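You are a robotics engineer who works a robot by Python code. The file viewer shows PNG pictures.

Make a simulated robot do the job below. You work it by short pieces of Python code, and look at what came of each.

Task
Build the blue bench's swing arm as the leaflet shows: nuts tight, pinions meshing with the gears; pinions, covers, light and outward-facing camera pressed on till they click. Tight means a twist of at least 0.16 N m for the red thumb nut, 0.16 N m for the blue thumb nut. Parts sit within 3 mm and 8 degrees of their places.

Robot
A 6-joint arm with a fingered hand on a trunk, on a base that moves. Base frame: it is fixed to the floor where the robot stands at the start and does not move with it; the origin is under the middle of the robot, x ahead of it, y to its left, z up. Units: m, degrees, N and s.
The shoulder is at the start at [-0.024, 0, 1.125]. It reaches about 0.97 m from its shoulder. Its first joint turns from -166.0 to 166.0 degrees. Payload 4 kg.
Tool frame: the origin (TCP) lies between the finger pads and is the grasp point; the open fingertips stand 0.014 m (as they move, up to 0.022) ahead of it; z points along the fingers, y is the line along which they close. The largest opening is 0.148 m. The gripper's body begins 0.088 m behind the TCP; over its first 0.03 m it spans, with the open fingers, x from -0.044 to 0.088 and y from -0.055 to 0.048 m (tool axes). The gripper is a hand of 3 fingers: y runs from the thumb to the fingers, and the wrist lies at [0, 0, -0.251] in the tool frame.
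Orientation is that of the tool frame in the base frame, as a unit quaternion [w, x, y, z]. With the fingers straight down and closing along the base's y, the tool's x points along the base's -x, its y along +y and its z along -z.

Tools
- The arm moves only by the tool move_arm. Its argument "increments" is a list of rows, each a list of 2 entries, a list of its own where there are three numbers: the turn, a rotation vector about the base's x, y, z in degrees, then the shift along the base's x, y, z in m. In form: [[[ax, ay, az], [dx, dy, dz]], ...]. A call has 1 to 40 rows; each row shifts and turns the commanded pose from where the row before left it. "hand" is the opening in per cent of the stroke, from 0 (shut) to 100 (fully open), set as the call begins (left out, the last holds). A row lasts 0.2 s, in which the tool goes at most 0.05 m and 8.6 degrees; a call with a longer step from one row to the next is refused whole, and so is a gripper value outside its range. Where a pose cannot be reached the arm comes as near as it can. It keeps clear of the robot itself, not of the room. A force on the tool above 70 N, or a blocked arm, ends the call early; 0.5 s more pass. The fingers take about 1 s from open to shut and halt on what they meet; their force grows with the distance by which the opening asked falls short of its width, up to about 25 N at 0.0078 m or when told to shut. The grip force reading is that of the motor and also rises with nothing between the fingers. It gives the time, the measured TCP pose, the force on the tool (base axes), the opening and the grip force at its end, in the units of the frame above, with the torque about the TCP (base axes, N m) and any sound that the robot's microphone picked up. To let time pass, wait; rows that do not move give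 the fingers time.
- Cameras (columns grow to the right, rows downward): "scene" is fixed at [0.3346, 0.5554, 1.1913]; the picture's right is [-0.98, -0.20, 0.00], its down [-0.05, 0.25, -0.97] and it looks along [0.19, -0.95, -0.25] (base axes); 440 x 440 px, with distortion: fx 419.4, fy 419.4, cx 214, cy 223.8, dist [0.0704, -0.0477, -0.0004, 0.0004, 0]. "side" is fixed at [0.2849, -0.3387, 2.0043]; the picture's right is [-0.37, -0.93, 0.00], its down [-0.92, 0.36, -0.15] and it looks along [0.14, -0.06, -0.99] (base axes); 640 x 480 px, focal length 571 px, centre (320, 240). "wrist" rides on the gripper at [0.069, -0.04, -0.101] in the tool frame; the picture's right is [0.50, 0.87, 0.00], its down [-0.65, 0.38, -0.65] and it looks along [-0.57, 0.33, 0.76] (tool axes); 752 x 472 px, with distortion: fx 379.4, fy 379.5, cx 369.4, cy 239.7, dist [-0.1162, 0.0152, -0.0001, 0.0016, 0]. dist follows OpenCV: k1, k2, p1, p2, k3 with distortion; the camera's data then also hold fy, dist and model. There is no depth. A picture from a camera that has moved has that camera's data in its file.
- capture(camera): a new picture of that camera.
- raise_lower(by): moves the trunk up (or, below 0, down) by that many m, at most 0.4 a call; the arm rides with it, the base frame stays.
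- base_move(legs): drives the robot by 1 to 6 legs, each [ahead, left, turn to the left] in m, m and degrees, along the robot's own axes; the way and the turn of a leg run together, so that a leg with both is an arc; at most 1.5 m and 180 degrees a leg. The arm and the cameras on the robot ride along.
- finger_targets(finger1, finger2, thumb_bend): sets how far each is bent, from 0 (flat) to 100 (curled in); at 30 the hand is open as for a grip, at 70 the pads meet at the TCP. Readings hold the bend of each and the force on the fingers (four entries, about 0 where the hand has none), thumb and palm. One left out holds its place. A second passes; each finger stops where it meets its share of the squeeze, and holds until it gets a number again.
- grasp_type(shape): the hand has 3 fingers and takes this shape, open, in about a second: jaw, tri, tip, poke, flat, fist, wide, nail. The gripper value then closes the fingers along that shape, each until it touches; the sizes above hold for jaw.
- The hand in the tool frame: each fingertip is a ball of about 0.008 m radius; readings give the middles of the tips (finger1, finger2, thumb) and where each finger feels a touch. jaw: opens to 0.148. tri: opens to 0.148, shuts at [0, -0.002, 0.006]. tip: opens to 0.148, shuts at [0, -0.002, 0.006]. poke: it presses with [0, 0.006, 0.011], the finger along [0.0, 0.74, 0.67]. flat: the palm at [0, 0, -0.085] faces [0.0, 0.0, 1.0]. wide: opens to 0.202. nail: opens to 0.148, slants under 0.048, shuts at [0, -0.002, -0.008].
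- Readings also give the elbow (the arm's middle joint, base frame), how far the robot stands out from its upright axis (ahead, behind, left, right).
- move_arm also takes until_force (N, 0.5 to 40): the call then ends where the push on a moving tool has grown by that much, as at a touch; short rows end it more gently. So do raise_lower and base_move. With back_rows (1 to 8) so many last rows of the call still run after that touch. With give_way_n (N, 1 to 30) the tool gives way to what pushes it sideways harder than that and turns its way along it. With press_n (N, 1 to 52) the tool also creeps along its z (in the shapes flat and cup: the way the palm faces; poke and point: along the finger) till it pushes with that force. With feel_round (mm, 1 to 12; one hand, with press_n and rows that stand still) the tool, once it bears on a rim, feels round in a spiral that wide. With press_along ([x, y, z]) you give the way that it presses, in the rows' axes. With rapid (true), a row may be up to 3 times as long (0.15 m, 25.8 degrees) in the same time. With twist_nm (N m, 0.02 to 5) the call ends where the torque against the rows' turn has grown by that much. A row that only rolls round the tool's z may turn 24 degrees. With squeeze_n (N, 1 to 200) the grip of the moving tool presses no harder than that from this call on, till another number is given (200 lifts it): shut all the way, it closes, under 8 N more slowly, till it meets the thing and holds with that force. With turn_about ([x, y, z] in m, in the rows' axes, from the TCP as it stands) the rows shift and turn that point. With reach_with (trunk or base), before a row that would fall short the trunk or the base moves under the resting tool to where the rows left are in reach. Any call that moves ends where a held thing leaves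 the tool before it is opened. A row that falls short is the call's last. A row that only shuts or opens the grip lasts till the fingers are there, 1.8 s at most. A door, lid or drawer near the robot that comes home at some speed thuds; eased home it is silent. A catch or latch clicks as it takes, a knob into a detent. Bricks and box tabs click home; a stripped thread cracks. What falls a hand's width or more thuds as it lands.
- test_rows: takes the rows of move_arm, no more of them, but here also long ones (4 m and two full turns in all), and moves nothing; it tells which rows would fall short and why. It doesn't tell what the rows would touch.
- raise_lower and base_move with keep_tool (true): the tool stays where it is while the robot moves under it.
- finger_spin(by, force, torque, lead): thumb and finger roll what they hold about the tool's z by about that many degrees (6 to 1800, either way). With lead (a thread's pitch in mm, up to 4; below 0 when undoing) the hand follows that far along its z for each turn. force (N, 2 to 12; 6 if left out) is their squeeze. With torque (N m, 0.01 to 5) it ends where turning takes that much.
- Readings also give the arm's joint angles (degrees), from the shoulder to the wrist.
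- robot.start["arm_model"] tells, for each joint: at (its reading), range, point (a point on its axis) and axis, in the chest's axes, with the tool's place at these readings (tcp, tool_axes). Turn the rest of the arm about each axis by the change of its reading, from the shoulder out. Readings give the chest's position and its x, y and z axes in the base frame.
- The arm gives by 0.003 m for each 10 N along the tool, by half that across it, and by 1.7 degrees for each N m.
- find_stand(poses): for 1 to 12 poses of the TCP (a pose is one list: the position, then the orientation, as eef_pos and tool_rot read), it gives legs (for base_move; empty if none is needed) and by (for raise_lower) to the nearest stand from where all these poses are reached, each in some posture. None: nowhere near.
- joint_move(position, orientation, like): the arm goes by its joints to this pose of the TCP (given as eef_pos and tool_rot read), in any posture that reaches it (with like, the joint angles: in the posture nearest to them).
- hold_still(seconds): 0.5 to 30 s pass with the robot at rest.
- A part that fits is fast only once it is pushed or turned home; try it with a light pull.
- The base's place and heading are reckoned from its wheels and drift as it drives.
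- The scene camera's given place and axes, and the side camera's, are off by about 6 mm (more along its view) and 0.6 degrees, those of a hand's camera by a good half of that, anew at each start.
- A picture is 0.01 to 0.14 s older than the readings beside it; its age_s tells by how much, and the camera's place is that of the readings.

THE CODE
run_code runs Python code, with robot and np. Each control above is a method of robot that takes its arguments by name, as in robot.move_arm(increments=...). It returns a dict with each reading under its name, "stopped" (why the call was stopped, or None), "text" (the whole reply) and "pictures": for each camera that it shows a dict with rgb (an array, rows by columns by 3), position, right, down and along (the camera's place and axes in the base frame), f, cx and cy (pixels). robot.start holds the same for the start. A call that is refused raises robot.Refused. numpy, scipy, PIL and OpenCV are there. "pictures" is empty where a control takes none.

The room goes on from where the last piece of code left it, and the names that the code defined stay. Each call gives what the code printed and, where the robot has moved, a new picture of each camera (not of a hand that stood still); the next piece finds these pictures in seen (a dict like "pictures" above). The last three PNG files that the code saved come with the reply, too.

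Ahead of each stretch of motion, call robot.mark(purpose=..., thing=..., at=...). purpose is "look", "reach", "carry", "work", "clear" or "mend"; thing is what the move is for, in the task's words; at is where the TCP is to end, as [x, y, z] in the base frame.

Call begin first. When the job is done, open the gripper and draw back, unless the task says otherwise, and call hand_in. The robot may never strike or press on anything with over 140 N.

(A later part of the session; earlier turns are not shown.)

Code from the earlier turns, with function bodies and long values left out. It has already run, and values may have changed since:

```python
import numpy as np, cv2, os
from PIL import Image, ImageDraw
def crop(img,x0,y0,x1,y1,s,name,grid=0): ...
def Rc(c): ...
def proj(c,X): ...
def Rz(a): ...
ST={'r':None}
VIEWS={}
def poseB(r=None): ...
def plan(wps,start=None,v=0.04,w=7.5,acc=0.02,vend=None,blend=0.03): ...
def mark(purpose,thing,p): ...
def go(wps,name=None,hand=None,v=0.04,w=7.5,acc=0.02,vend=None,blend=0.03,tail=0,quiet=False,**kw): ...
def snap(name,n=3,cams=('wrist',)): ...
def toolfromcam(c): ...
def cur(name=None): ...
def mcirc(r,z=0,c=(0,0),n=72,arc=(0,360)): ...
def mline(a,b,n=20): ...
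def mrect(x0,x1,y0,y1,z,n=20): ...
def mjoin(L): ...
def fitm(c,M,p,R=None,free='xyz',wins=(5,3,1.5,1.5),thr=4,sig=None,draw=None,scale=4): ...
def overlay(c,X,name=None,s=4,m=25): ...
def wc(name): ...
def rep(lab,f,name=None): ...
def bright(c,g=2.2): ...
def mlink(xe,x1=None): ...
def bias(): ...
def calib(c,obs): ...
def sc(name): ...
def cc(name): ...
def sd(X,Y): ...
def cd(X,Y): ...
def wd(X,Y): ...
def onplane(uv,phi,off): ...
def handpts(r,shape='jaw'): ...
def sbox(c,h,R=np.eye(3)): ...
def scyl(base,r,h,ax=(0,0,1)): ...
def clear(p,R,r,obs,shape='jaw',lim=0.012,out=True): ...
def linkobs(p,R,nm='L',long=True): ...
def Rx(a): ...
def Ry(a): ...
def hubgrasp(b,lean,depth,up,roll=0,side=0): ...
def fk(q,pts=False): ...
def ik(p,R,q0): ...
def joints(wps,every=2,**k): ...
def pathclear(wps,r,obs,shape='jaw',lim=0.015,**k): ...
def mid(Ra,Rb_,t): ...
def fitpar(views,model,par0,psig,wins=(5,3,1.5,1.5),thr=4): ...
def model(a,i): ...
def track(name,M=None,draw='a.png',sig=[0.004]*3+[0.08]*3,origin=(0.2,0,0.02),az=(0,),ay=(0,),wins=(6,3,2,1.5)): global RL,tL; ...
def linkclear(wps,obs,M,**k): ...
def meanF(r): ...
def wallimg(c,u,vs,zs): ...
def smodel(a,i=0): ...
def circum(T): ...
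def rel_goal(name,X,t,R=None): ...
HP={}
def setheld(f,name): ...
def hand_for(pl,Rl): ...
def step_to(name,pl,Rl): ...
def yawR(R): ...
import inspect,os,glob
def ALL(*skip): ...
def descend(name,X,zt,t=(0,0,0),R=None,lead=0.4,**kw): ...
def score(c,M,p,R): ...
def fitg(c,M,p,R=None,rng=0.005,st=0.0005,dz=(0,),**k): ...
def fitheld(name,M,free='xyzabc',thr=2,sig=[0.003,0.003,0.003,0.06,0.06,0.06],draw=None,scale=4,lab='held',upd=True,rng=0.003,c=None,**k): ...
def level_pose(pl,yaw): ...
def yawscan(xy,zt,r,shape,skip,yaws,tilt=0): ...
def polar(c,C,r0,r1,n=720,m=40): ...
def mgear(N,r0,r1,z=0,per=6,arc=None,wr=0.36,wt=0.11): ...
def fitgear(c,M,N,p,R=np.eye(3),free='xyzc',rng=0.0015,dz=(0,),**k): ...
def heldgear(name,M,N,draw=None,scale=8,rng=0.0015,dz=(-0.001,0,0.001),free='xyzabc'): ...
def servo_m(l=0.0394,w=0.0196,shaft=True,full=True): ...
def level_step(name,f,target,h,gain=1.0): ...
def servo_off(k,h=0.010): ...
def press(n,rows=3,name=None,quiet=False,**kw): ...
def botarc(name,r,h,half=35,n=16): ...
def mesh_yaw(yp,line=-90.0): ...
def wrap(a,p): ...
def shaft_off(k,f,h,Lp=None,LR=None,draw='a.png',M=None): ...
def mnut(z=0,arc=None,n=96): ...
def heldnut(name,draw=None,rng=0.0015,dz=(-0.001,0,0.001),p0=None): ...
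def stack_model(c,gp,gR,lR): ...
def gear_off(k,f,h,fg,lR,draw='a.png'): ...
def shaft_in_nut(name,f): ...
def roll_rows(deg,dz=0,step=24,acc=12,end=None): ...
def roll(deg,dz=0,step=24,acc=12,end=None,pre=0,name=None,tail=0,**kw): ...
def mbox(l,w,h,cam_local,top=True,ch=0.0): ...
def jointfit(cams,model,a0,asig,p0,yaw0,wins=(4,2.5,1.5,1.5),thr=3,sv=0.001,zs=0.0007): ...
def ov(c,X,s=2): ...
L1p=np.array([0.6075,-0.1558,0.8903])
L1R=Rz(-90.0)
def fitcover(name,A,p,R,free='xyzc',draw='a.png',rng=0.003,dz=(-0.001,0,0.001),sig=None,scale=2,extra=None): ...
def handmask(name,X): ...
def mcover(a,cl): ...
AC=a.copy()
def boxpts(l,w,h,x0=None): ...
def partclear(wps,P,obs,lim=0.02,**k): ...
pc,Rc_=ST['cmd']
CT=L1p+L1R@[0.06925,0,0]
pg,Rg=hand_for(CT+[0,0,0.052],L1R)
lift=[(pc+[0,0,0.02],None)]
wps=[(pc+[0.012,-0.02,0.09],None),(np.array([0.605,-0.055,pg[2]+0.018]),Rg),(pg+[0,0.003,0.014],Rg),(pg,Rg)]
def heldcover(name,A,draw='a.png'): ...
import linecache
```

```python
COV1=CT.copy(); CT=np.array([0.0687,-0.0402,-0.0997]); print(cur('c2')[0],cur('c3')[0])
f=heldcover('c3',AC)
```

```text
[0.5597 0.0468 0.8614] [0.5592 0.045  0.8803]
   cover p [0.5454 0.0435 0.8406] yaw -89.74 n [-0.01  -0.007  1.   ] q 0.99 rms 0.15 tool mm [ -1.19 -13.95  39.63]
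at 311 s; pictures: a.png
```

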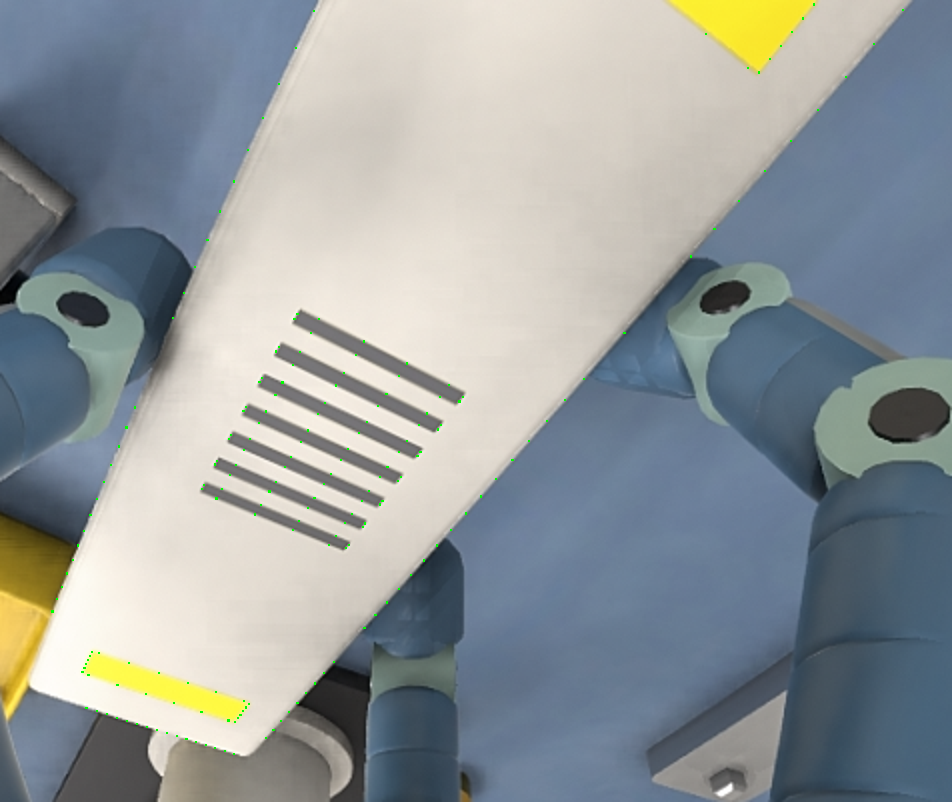

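```python
pg,Rg=hand_for(COV1+[0,0,0.053],L1R)
wps=[(pc+[0.012,-0.02,0.09],None),(np.array([0.606,-0.055,pg[2]+0.018]),Rg),(pg+[0,0.003,0.014],Rg),(pg,Rg)]
go(wps,'c4',v=0.04,acc=0.015,blend=0.03)
f=heldcover('c4',AC); print((f['p']-COV1)*1000)
snap('c4f',4,('side','scene'))
Image.fromarray(VIEWS['c4']['wrist']['rgb']).resize((1504,944),Image.BICUBIC).save('b.png')
crop(VIEWS['c4f']['scene']['rgb'],200,180,320,290,9,'c.png')
```

```text
t 313.4 p [ 0.6215 -0.2229  0.9823] yaw -89.8 z [-0.015 -0.002 -1.   ] F [-0.1  0.5 -1.2] M [-0.04 -0.02 -0.04] open 0.0695 gf 10.6 stop None
   ff [7.7, 6.7, 0.1, 0.0, 14.4, 0.1] tips [[0.0319, 0.0203, 0.0045], [-0.0307, 0.0192, 0.0055], [-0.0006, -0.0479, 0.0061]] q [26.5, 14.4, 0.0, 116.0, 4.0, 43.6, -29.3]
   > touch: [[0.0314, 0.014, 0.0056], [-0.0303, 0.0128, 0.0052], [-0.0005, -0.0423, 0.006]]
   > joints allow a turn about the tool's z of: [200.0, -140.0]
   read-cmd mm [-0.2  0.5 -0.5]
   cover p [ 0.6077 -0.2237  0.9425] yaw -90.72 n [0.006 0.003 1.   ] q 0.98 rms 0.18 tool mm [ -1.33 -13.88  39.52]
[ 0.2014  1.3472 52.2168]
at 313 s; pictures: scene, wrist, side, a.png, b.png, c.png
```

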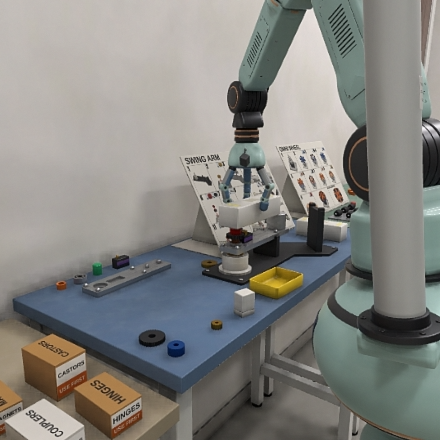

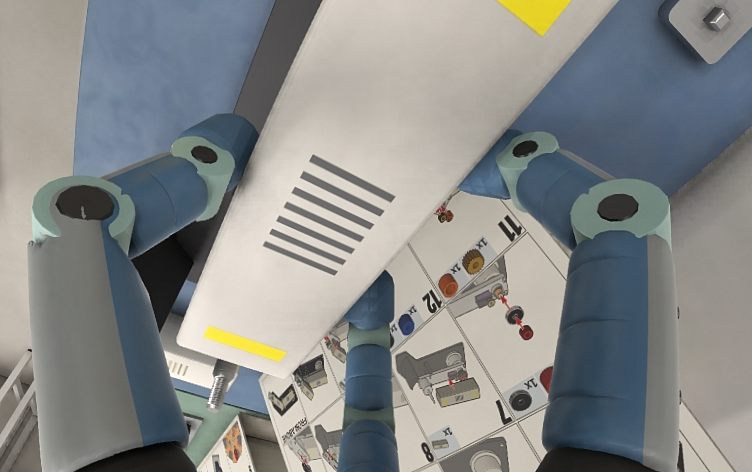

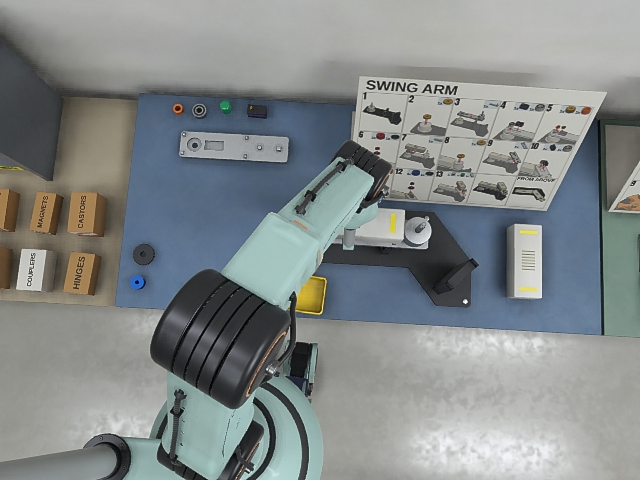

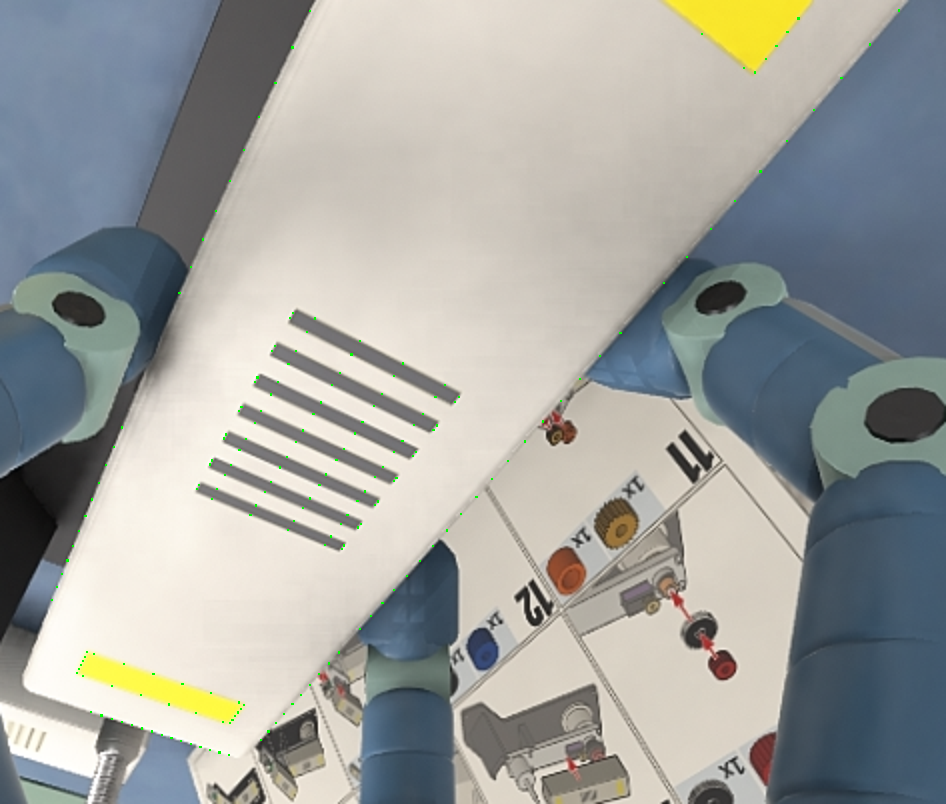

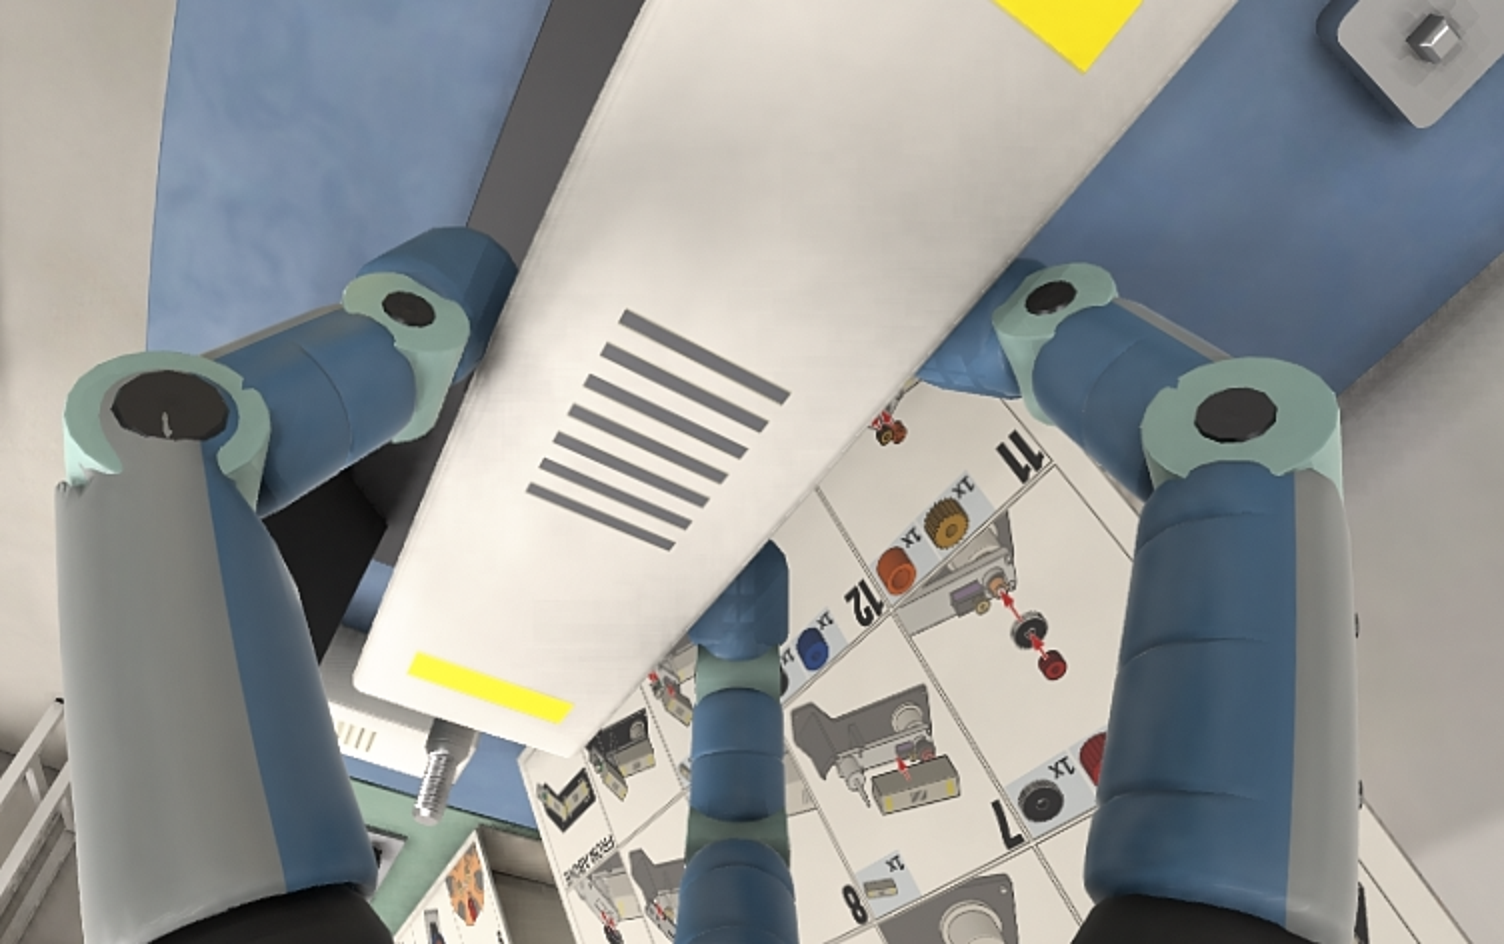

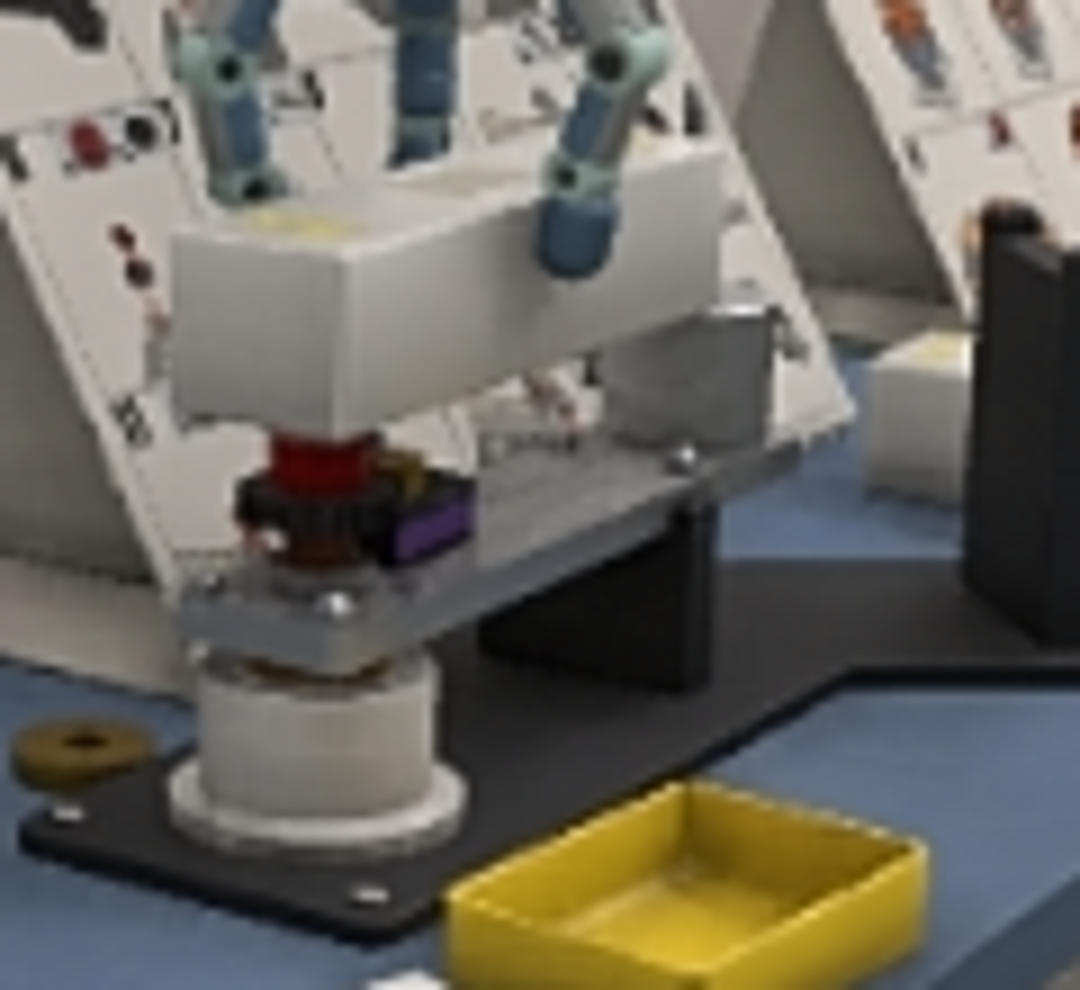

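```python
MLE=mjoin([mline((-0.024,0.028,0),(0.15,0.028,0),50),mline((-0.024,-0.028,0),(0.15,-0.028,0),50),mline((-0.030,-0.021,0),(-0.030,0.021,0),20)])
def vis(name,M,p,R):
    c=wc(name); X=M[0]@R.T+p; uv=proj(c,X); Xc=(X-c['position'])@Rc(c)
    ok=(uv[:,0]>4)&(uv[:,0]<748)&(uv[:,1]>4)&(uv[:,1]<468)&(Xc[:,2]>0.03)&(np.hypot(Xc[:,0],Xc[:,1])<1.45*Xc[:,2])&~handmask(name,X); return M[0][ok],M[1][ok]
ML2e=mjoin([mline((0.10,0.028,0),(0.194,0.028,0),25),mline((0.10,-0.028,0),(0.194,-0.028,0),25),mline((0.2,-0.021,0),(0.2,0.021,0),20)])
def mpl(u,z): return mline((u,-0.115,z),(u,-0.30,z),40)
for k in['v8','p6','p7','n19','n12','g5']:
    c=wc(k); M=mjoin([MLE]+([mcirc(0.0154,n=40)] if k in('v8','g5') else [mcirc(0.0124,0.008,n=40)] if k[0]=='p' else []))
    fl=fitg(c,vis(k,M,L1p,L1R),L1p,L1R,rng=0.002,dz=(-0.001,0,0.001),free='xyzc',thr=3,sig=[0.002,0.002,0.001,0.01]); rep(k,fl); sh=fl['p']-L1p
    for u0 in(0.547,0.667):
        Mv=vis(k,mpl(u0,0.8265),sh,np.eye(3))
        if len(Mv[0])>10:
            g=fitm(c,(Mv[0]-[u0,-0.2,0],Mv[1]),sh+[u0,-0.2,0],free='xc',wins=(8,4,2,1.5),thr=3); print('      plate',round(g['p'][0]-sh[0],4),'%.2f'%yawR(g['R']),'q %.2f'%g['q'],len(Mv[0]),'cam u %.3f'%c['position'][0])
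    Mv=vis(k,ML2e,np.array([0.7802,0.1098,0.832]),Rz(-89.72))
    if len(Mv[0])>20:
        g=fitg(c,Mv,np.array([0.7802,0.111,0.8325])+sh,Rz(-89.72),free='xy',rng=0.004,thr=3); print('      L2',(g['p']-sh).round(4),'q %.2f'%g['q'],len(Mv[0]))
```

```text
v8 p [ 0.6096 -0.1562  0.8914] yaw -90.05 n [0. 0. 1.] q 0.82 rms 0.28
      plate 0.5477 0.33 q 1.00 25 cam u 0.604
      plate 0.6674 0.43 q 0.82 40 cam u 0.604
      L2 [0.7808 0.1101 0.8325] q 1.00 45
   p6 p [ 0.6069 -0.1562  0.8911] yaw -89.87 n [0. 0. 1.] q 0.82 rms 0.30
      plate 0.5476 0.44 q 1.00 22 cam u 0.611
      plate 0.6674 0.64 q 0.74 19 cam u 0.611
   p7 p [ 0.6078 -0.1556  0.8919] yaw -89.96 n [0. 0. 1.] q 0.84 rms 0.29
      plate 0.5477 0.44 q 1.00 21 cam u 0.610
      plate 0.6674 0.44 q 0.68 19 cam u 0.610
   n19 p [ 0.6081 -0.1552  0.8922] yaw -90.03 n [0. 0. 1.] q 0.90 rms 0.13
      plate 0.5486 1.44 q 0.53 40 cam u 0.661
      plate 0.6672 0.48 q 0.75 24 cam u 0.661
   n12 p [ 0.6083 -0.1549  0.8904] yaw -90.08 n [0. 0. 1.] q 0.87 rms 0.13
      plate 0.5473 -0.06 q 1.00 20 cam u 0.646
      plate 0.6673 0.42 q 0.71 14 cam u 0.646
      L2 [0.7803 0.1087 0.8325] q 1.00 28
   g5 p [ 0.6078 -0.1551  0.8911] yaw -90.22 n [0. 0. 1.] q 0.75 rms 0.29
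      plate 0.5475 0.47 q 1.00 31 cam u 0.539
      plate 0.6678 -3.74 q 0.38 13 cam u 0.539
at 313 s; pictures: none, as the robot has not moved
```

```python
def world_shift(k,draw='a.png'):
    c=wc(k); o={}
    Mv=vis(k,mline((0.5476-0.0077*0.085,-0.115,0.8265),(0.5476+0.0077*0.1,-0.30,0.8265),60),np.zeros(3),np.eye(3))
    g=fitm(c,(Mv[0]-[0.5476,-0.2,0],Mv[1]),[0.5476,-0.2,0],free='x',wins=(8,4,2,1.5),thr=3); o['plate_u']=(g['p'][0]-0.5476)*1000; X=[Mv[0]+[o['plate_u']/1000,0,0]]
    p2=np.array([0.7805,0.1095,0.8325]); Mv=vis(k,ML2e,p2,Rz(-89.72))
    if len(Mv[0])>15:
        g=fitg(c,Mv,p2,Rz(-89.72),free='xy',rng=0.003,thr=3); o['L2']=((g['p']-p2)[:2]*1000).round(2); X.append(Mv[0]@g['R'].T+g['p'])
    S=L1p+L1R@[0.2,0,0]; t=np.cross([0,0,1.],S-c['position']); t/=np.linalg.norm(t); 
    M=mjoin([mline(s*r_*t+[0,0,z0],s*r_*t+[0,0,z1],10) for s in(1,-1) for r_,z0,z1 in((0.004,0.093,0.106),(0.006,0.078,0.087))])
    g=fitg(c,M,S,free='x',rng=0.002,st=0.002,thr=3,wins=(3,2,1.5)); o['shaft2_u']=(g['p'][0]-S[0])*1000; X.append(M[0]+g['p'])
    ov(c,np.vstack(X),2).save(draw); print('   ',o); return o
o=world_shift('c4')
for k in['g5','s6','e7']:
    fl=fitg(wc(k),vis(k,MLE,L1p,L1R),L1p,L1R,rng=0.002,dz=(-0.001,0,0.001),free='xyzc',thr=3,sig=[0.002,0.002,0.001,0.01]); print(k,(fl['p']-L1p)*1000,yawR(fl['R'])); world_shift(k,'b.png')
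```

```text
{'plate_u': np.float64(0.6756795062067278), 'L2': array([0.79, 0.  ]), 'shaft2_u': np.float64(0.2831960590097271)}
g5 [ 0.6003  0.582  -0.1196] -90.01454499409475
    {'plate_u': np.float64(0.2676536355322723), 'shaft2_u': np.float64(0.2909854086625696)}
s6 [ 0.6042 -0.3445 -1.5549] -90.08183956278987
    {'plate_u': np.float64(-0.06824676331496082), 'L2': array([-0.13, 66.49]), 'shaft2_u': np.float64(-0.5503778107469603)}
e7 [ 1.0127 -0.3287  0.0894] -89.99496728470702
    {'plate_u': np.float64(0.7628818950221605), 'shaft2_u': np.float64(0.3706558326593834)}
at 313 s; pictures: a.png, b.png
```

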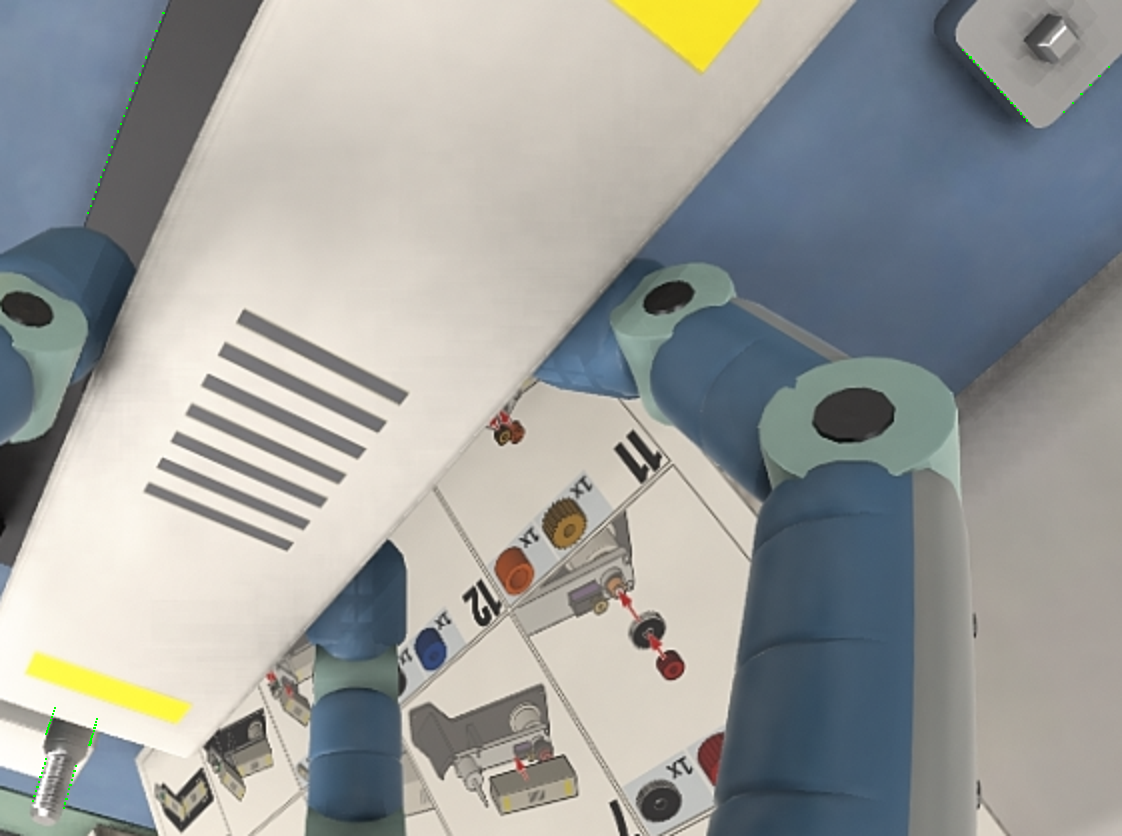

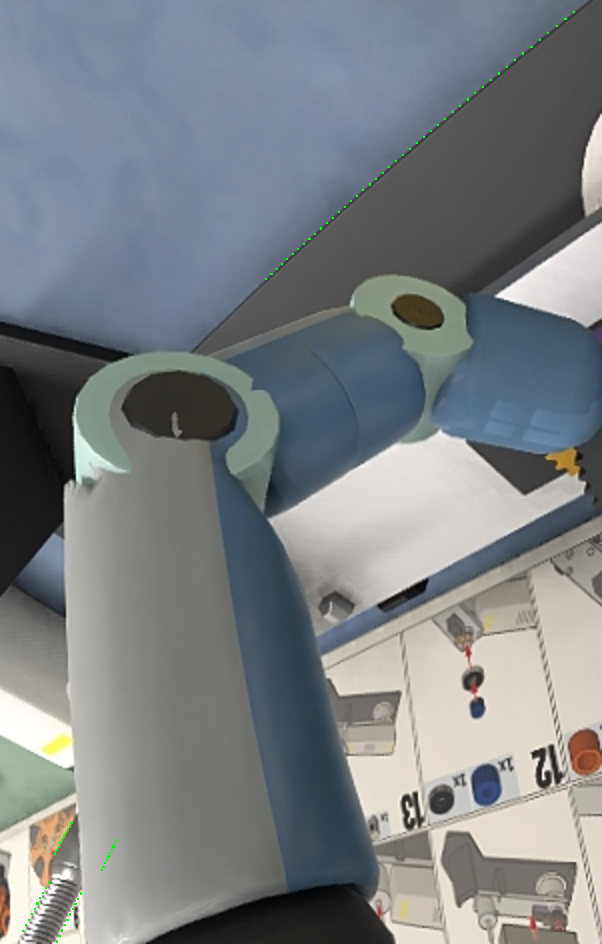

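```python
tg=COV1+[0.0008,0,0]
g1=step_to('c4',tg+[0,0,0.046],L1R); g2=step_to('c4',tg+[0,0,0.0105],L1R)
go([g1,g2],'c5',v=0.005,acc=0.004,w=1.0,vend=0.002,blend=0.003,until_force=3)
f=heldcover('c5',AC); print((f['p']-COV1)*1000); o=world_shift('c5','b.png')
snap('c5f',4,('scene',)); crop(VIEWS['c5f']['scene']['rgb'],205,200,305,280,11,'c.png')
```

```text
t 315.7 p [ 0.6228 -0.2249  0.94  ] yaw -88.9 z [-0.006  0.001 -1.   ] F [-0.2  0.1 -0.7] M [ 0.   -0.01  0.  ] open 0.0695 gf 10.8 stop None
   ff [7.6, 6.8, 0.0, 0.0, 14.5, 0.0] tips [[0.0319, 0.0203, 0.0045], [-0.0307, 0.0192, 0.0055], [-0.0006, -0.0479, 0.0061]] q [26.6, 19.1, 0.0, 117.6, 5.3, 37.1, -31.6]
   > touch: [[0.0322, 0.0144, 0.0052], [-0.0315, 0.0129, 0.0047], [-0.0001, -0.0423, 0.0057]]
   > joints allow a turn about the tool's z of: [200.0, -140.0]
   read-cmd mm [ 0.7 -0.2 -1.2]
   cover p [ 0.6083 -0.2254  0.9004] yaw -89.84 n [-0.004 -0.004  1.   ] q 0.99 rms 0.17 tool mm [ -1.31 -13.84  39.52]
[ 0.836  -0.3033 10.0588]
    {'plate_u': np.float64(0.194480222224791), 'L2': array([0.77, 0.66]), 'shaft2_u': np.float64(-0.28062115251203945)}
at 316 s; pictures: scene, wrist, side, a.png, b.png, c.png
```

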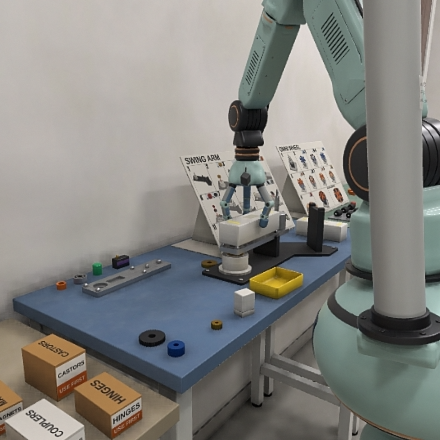

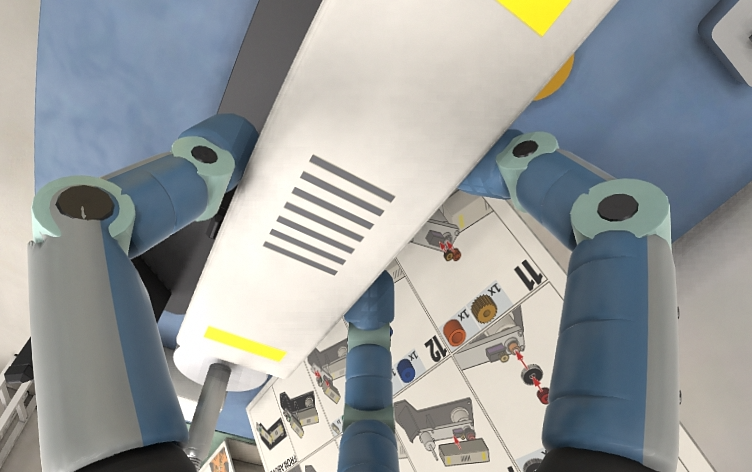

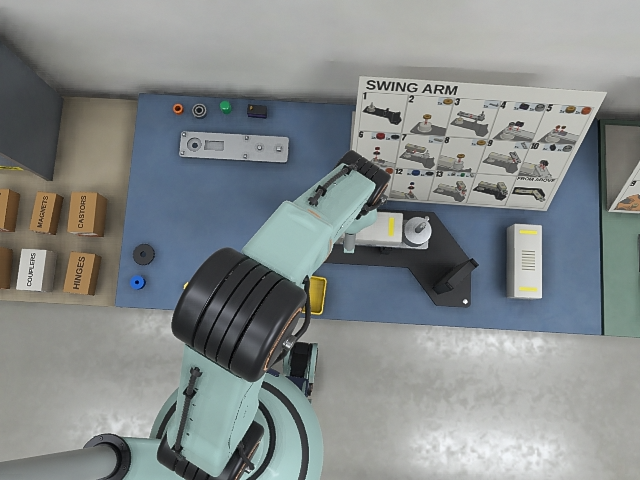

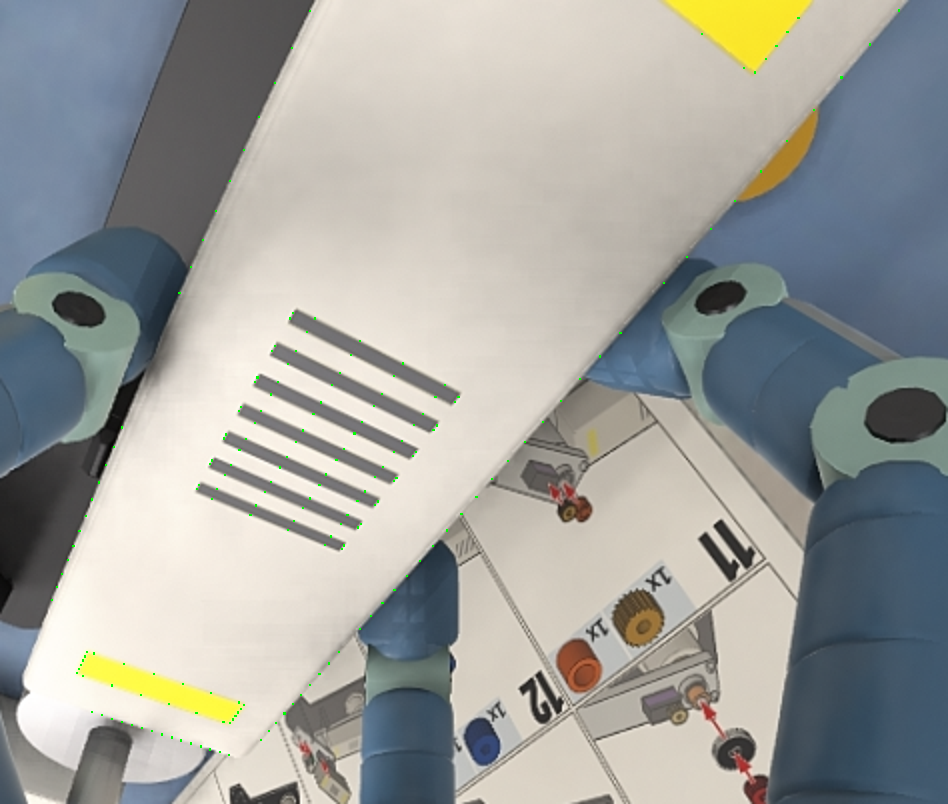

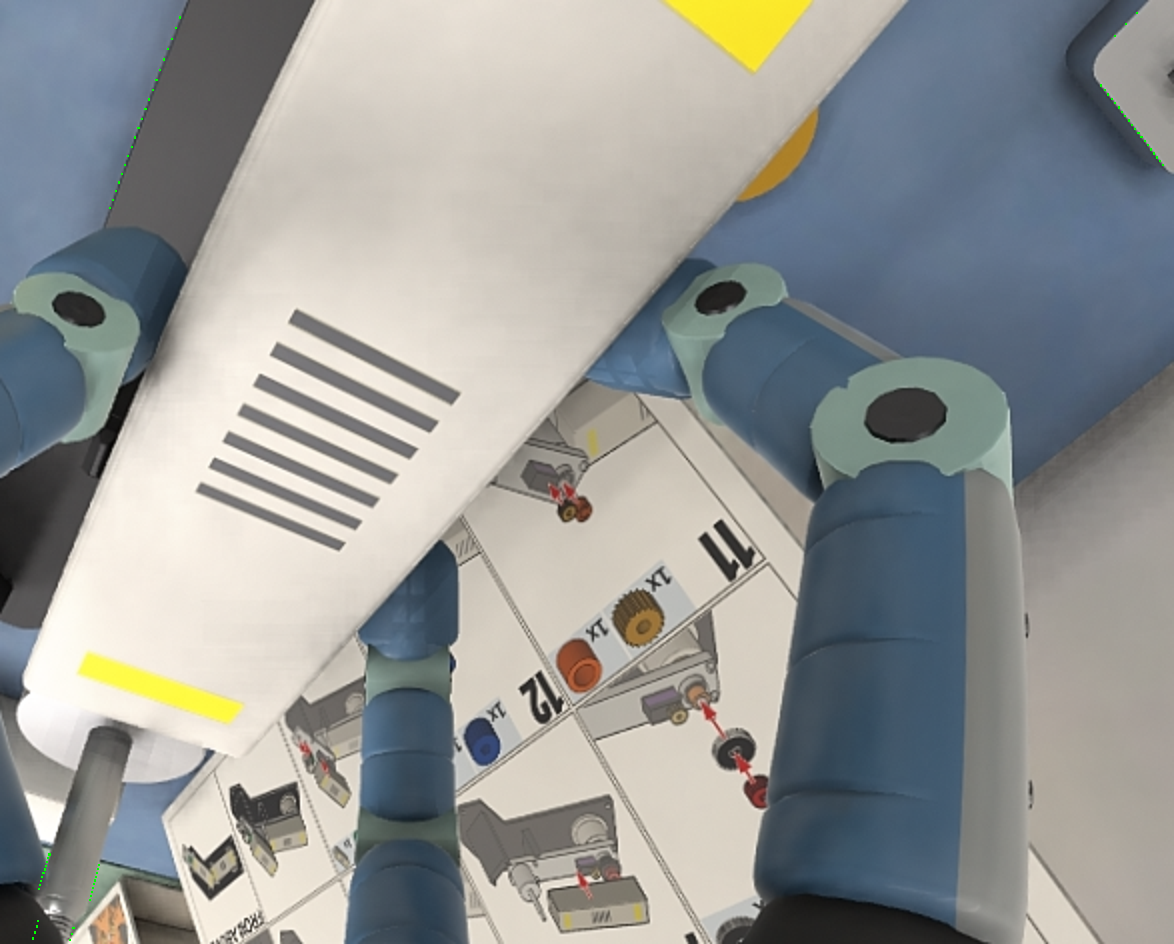

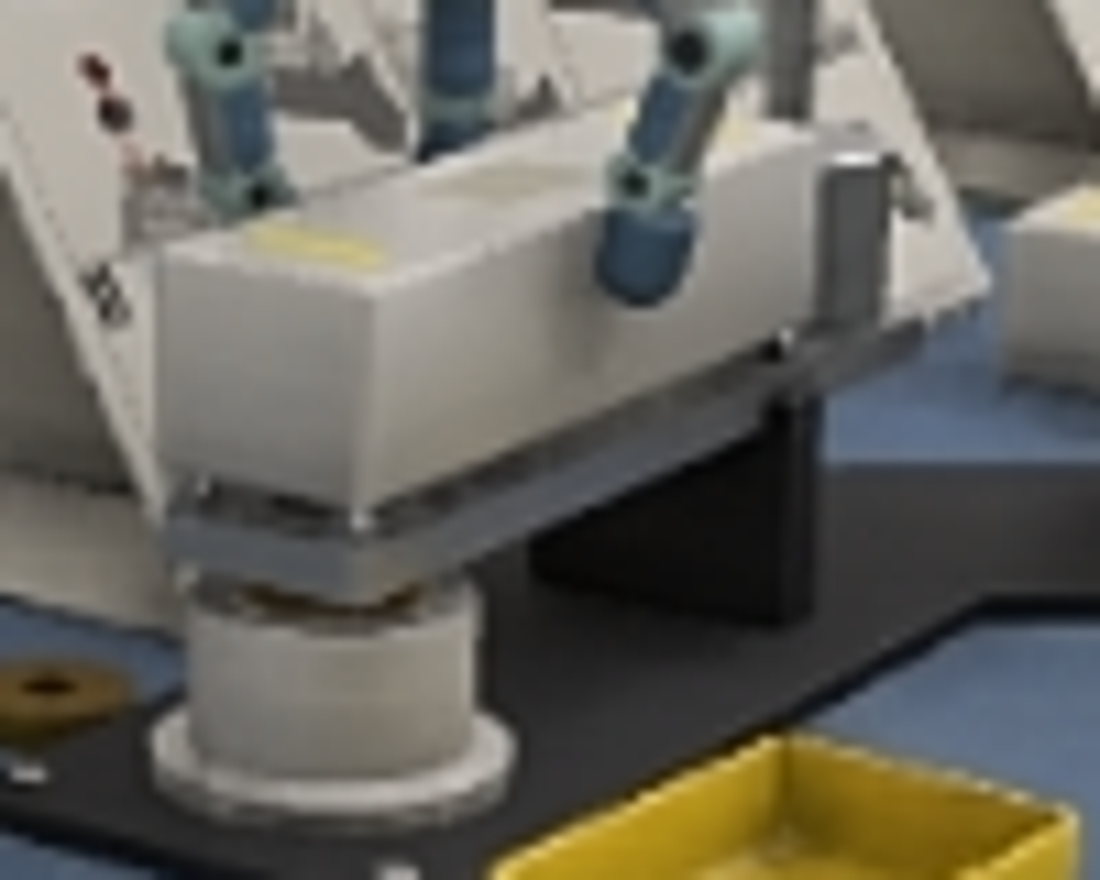

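```python
tg=COV1+[0.0005,0.0003,0]
g1=step_to('c5',tg+[0,0,0.008],L1R); g2=step_to('c5',tg+[0,0,-0.0015],L1R)
go([g1,g2],'c6',v=0.0015,acc=0.0015,w=0.5,blend=0.001,until_force=6,tail=2)
f=heldcover('c6',AC); print((f['p']-COV1)*1000); o=world_shift('c6','b.png')
snap('c6f',4,('scene',)); crop(VIEWS['c6f']['scene']['rgb'],205,200,305,280,11,'c.png')
```

```text
t 318.1 p [ 0.6222 -0.2252  0.9327] yaw -89.1 z [-0.01  -0.005 -1.   ] F [0.3 2.1 0.3] M [-0.04 -0.06 -0.05] open 0.0695 gf 11.4 stop stopped in row 9: the force on the tool changed by as much as was asked; the commanded pose now lies on the row's line, as far along as the tool got
   ff [8.1, 7.8, 0.1, 0.1, 15.1, 0.0] tips [[0.0324, 0.0188, 0.0046], [-0.0307, 0.0192, 0.0055], [-0.0006, -0.0479, 0.0061]] q [26.3, 19.9, 0.0, 117.7, 4.7, 36.1, -30.8]
   > touch: [[0.0324, 0.0148, 0.0038], [-0.031, 0.0132, 0.0054], [0.0001, -0.042, 0.0058]]
   > joints allow a turn about the tool's z of: [200.0, -140.0]
   > heard: snap
   > stopped in row 9: the force on the tool changed by as much as was asked; the commanded pose now lies on the row's line, as far along as the tool got
   read-cmd mm [0. 0. 0.]
   cover p [ 0.6072 -0.2256  0.8925] yaw -89.67 n [ 0.002 -0.     1.   ] q 0.97 rms 0.16 tool mm [ -0.98 -14.19  39.36]
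[-0.254  -0.5822  2.2071]
    {'plate_u': np.float64(-0.04497995288033074), 'shaft2_u': np.float64(2.035695814927241)}
at 318 s; pictures: scene, wrist, side, a.png, b.png, c.png
```

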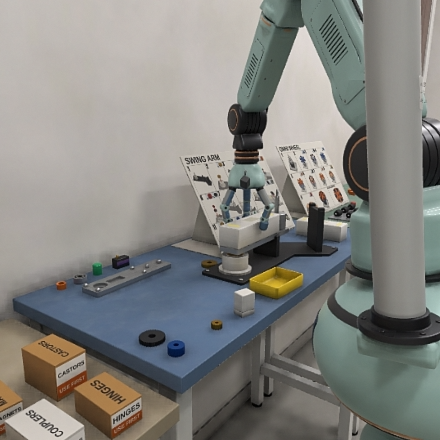

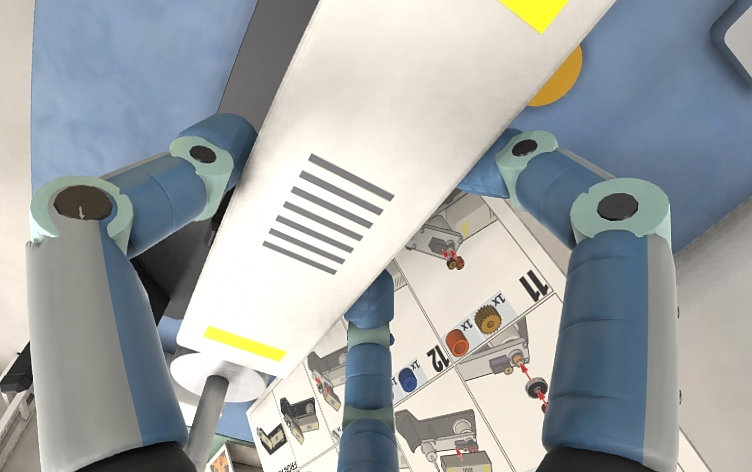

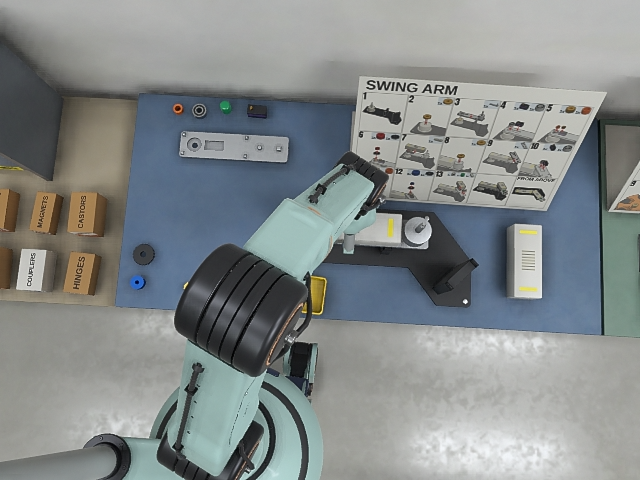

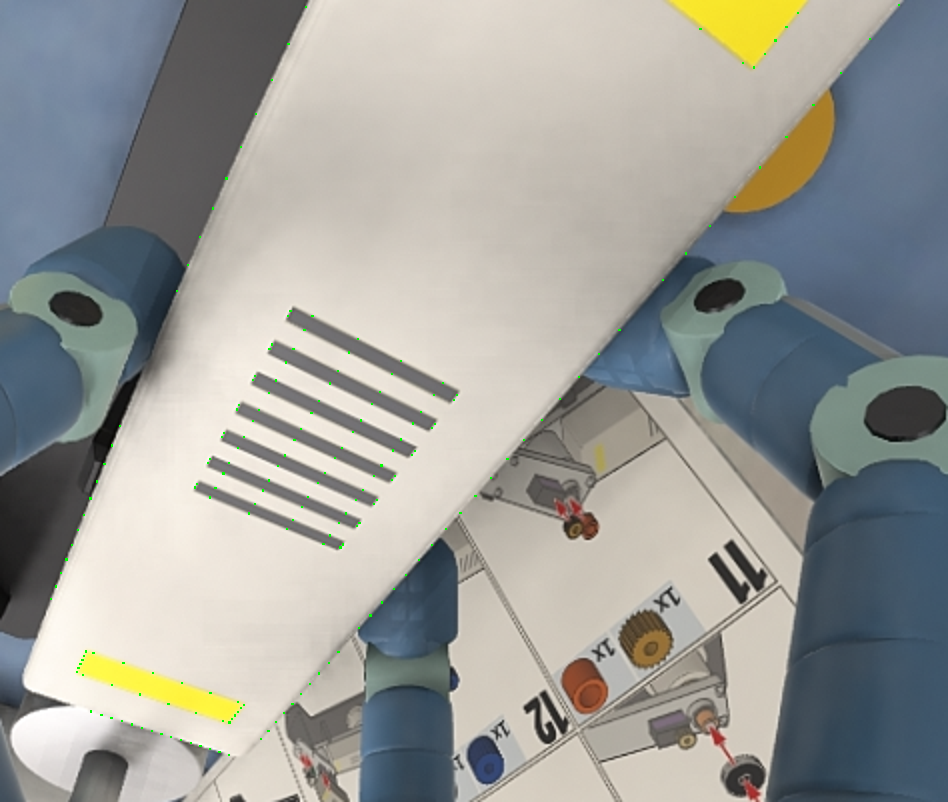

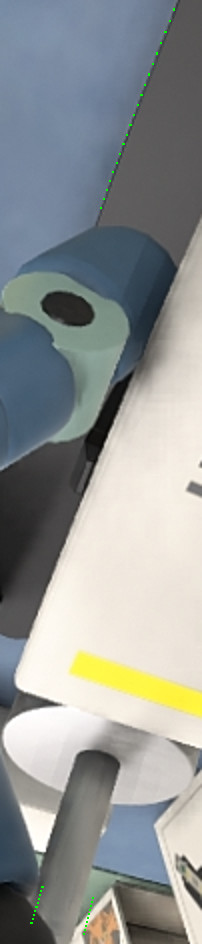

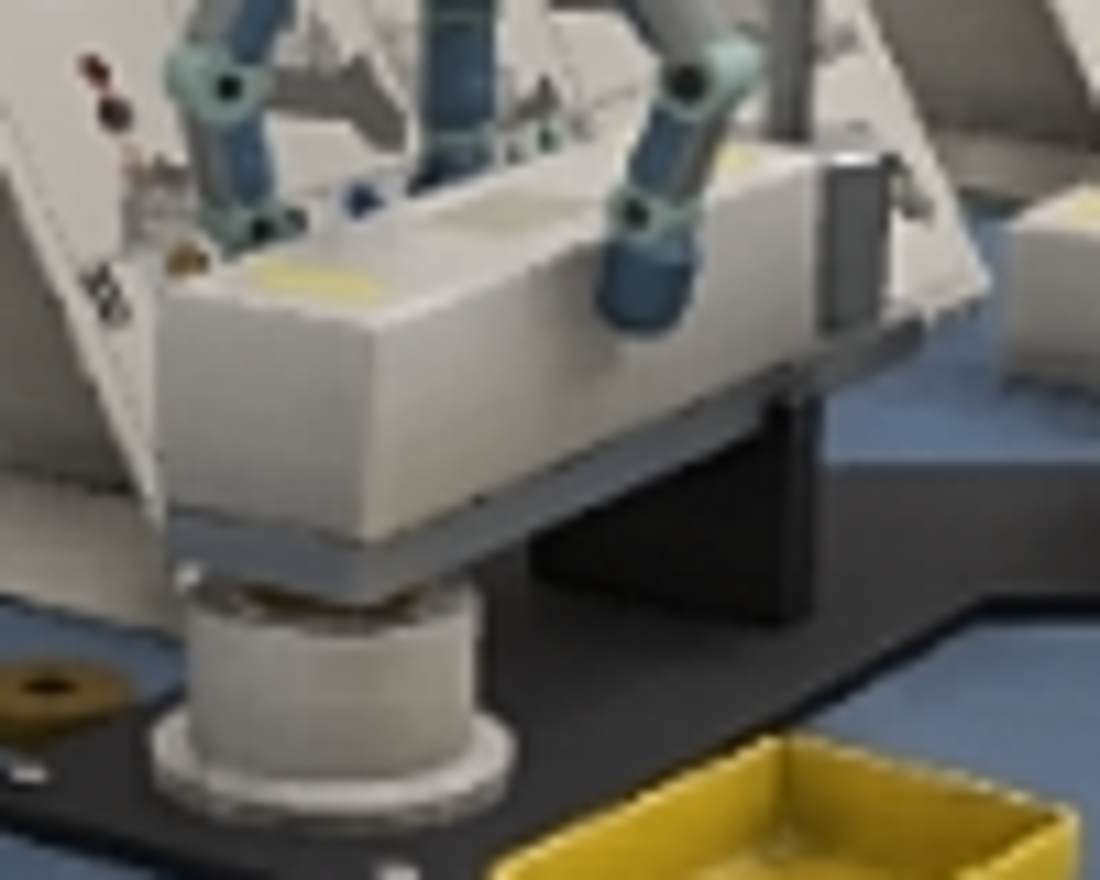

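```python
mark('work','long cover',[0.622,-0.2252,0.931])
z0=f['p'][2]-cur('c6')[0][2]
press(15,6,'c7'); f=heldcover('c7',AC,None)
pc,Rc_=ST['cmd']
r=go([(pc+[0,0,0.0062],None)],'c8',v=0.0012,acc=0.0012,tail=2)
f=heldcover('c8',AC,None)
snap('c8f',4,('scene',)); crop(VIEWS['c8f']['scene']['rgb'],205,200,305,280,11,'c.png')
```

```text
t 319.4 p [ 0.6227 -0.224   0.9316] yaw -89.0 z [-0.016 -0.007 -1.   ] F [-0.2  4.  13.3] M [ 0.07  0.11 -0.03] open 0.0696 gf 11.3 stop None
   ff [8.1, 8.5, 0.0, 0.0, 16.6, 0.0] tips [[0.0324, 0.0188, 0.0046], [-0.0315, 0.0181, 0.0054], [-0.0006, -0.0479, 0.0061]] q [26.3, 20.2, 0.0, 117.5, 4.6, 36.0, -30.6]
   > mean force: [1.19, 2.67, 10.86]
   > touch: [[0.0322, 0.0137, 0.0043], [-0.0307, 0.0118, 0.0043], [0.0001, -0.0425, 0.0065]]
   > joints allow a turn about the tool's z of: [200.0, -140.0]
   cover p [ 0.6064 -0.2251  0.8927] yaw -89.77 n [0.    0.001 1.   ] q 0.97 rms 0.17 tool mm [ -0.7  -14.29  38.31]
t 321.1 p [ 0.6212 -0.2251  0.9338] yaw -89.1 z [-0.013 -0.006 -1.   ] F [-0.2  1.1 -1.2] M [-0.01 -0.06 -0.02] open 0.0694 gf 10.9 stop None
   ff [7.9, 7.8, 0.1, 0.0, 15.6, 0.1] tips [[0.0324, 0.0188, 0.0046], [-0.0311, 0.0195, 0.0047], [-0.0003, -0.0476, 0.0067]] q [26.3, 19.9, 0.0, 117.8, 4.7, 36.0, -30.8]
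   > mean force: [0.8, 1.32, -0.01]
   > touch: [[0.0321, 0.0152, 0.0048], [-0.0314, 0.0134, 0.0053], [-0.0005, -0.0432, 0.0064]]
   > joints allow a turn about the tool's z of: [200.0, -140.0]
   read-cmd mm [-0.7 -1.1  0.4]
   cover p [ 0.6073 -0.2252  0.8923] yaw -89.73 n [0.003 0.001 1.   ] q 0.97 rms 0.15 tool mm [ -0.96 -14.33  39.34]
at 321 s; pictures: scene, wrist, side, c.png
```

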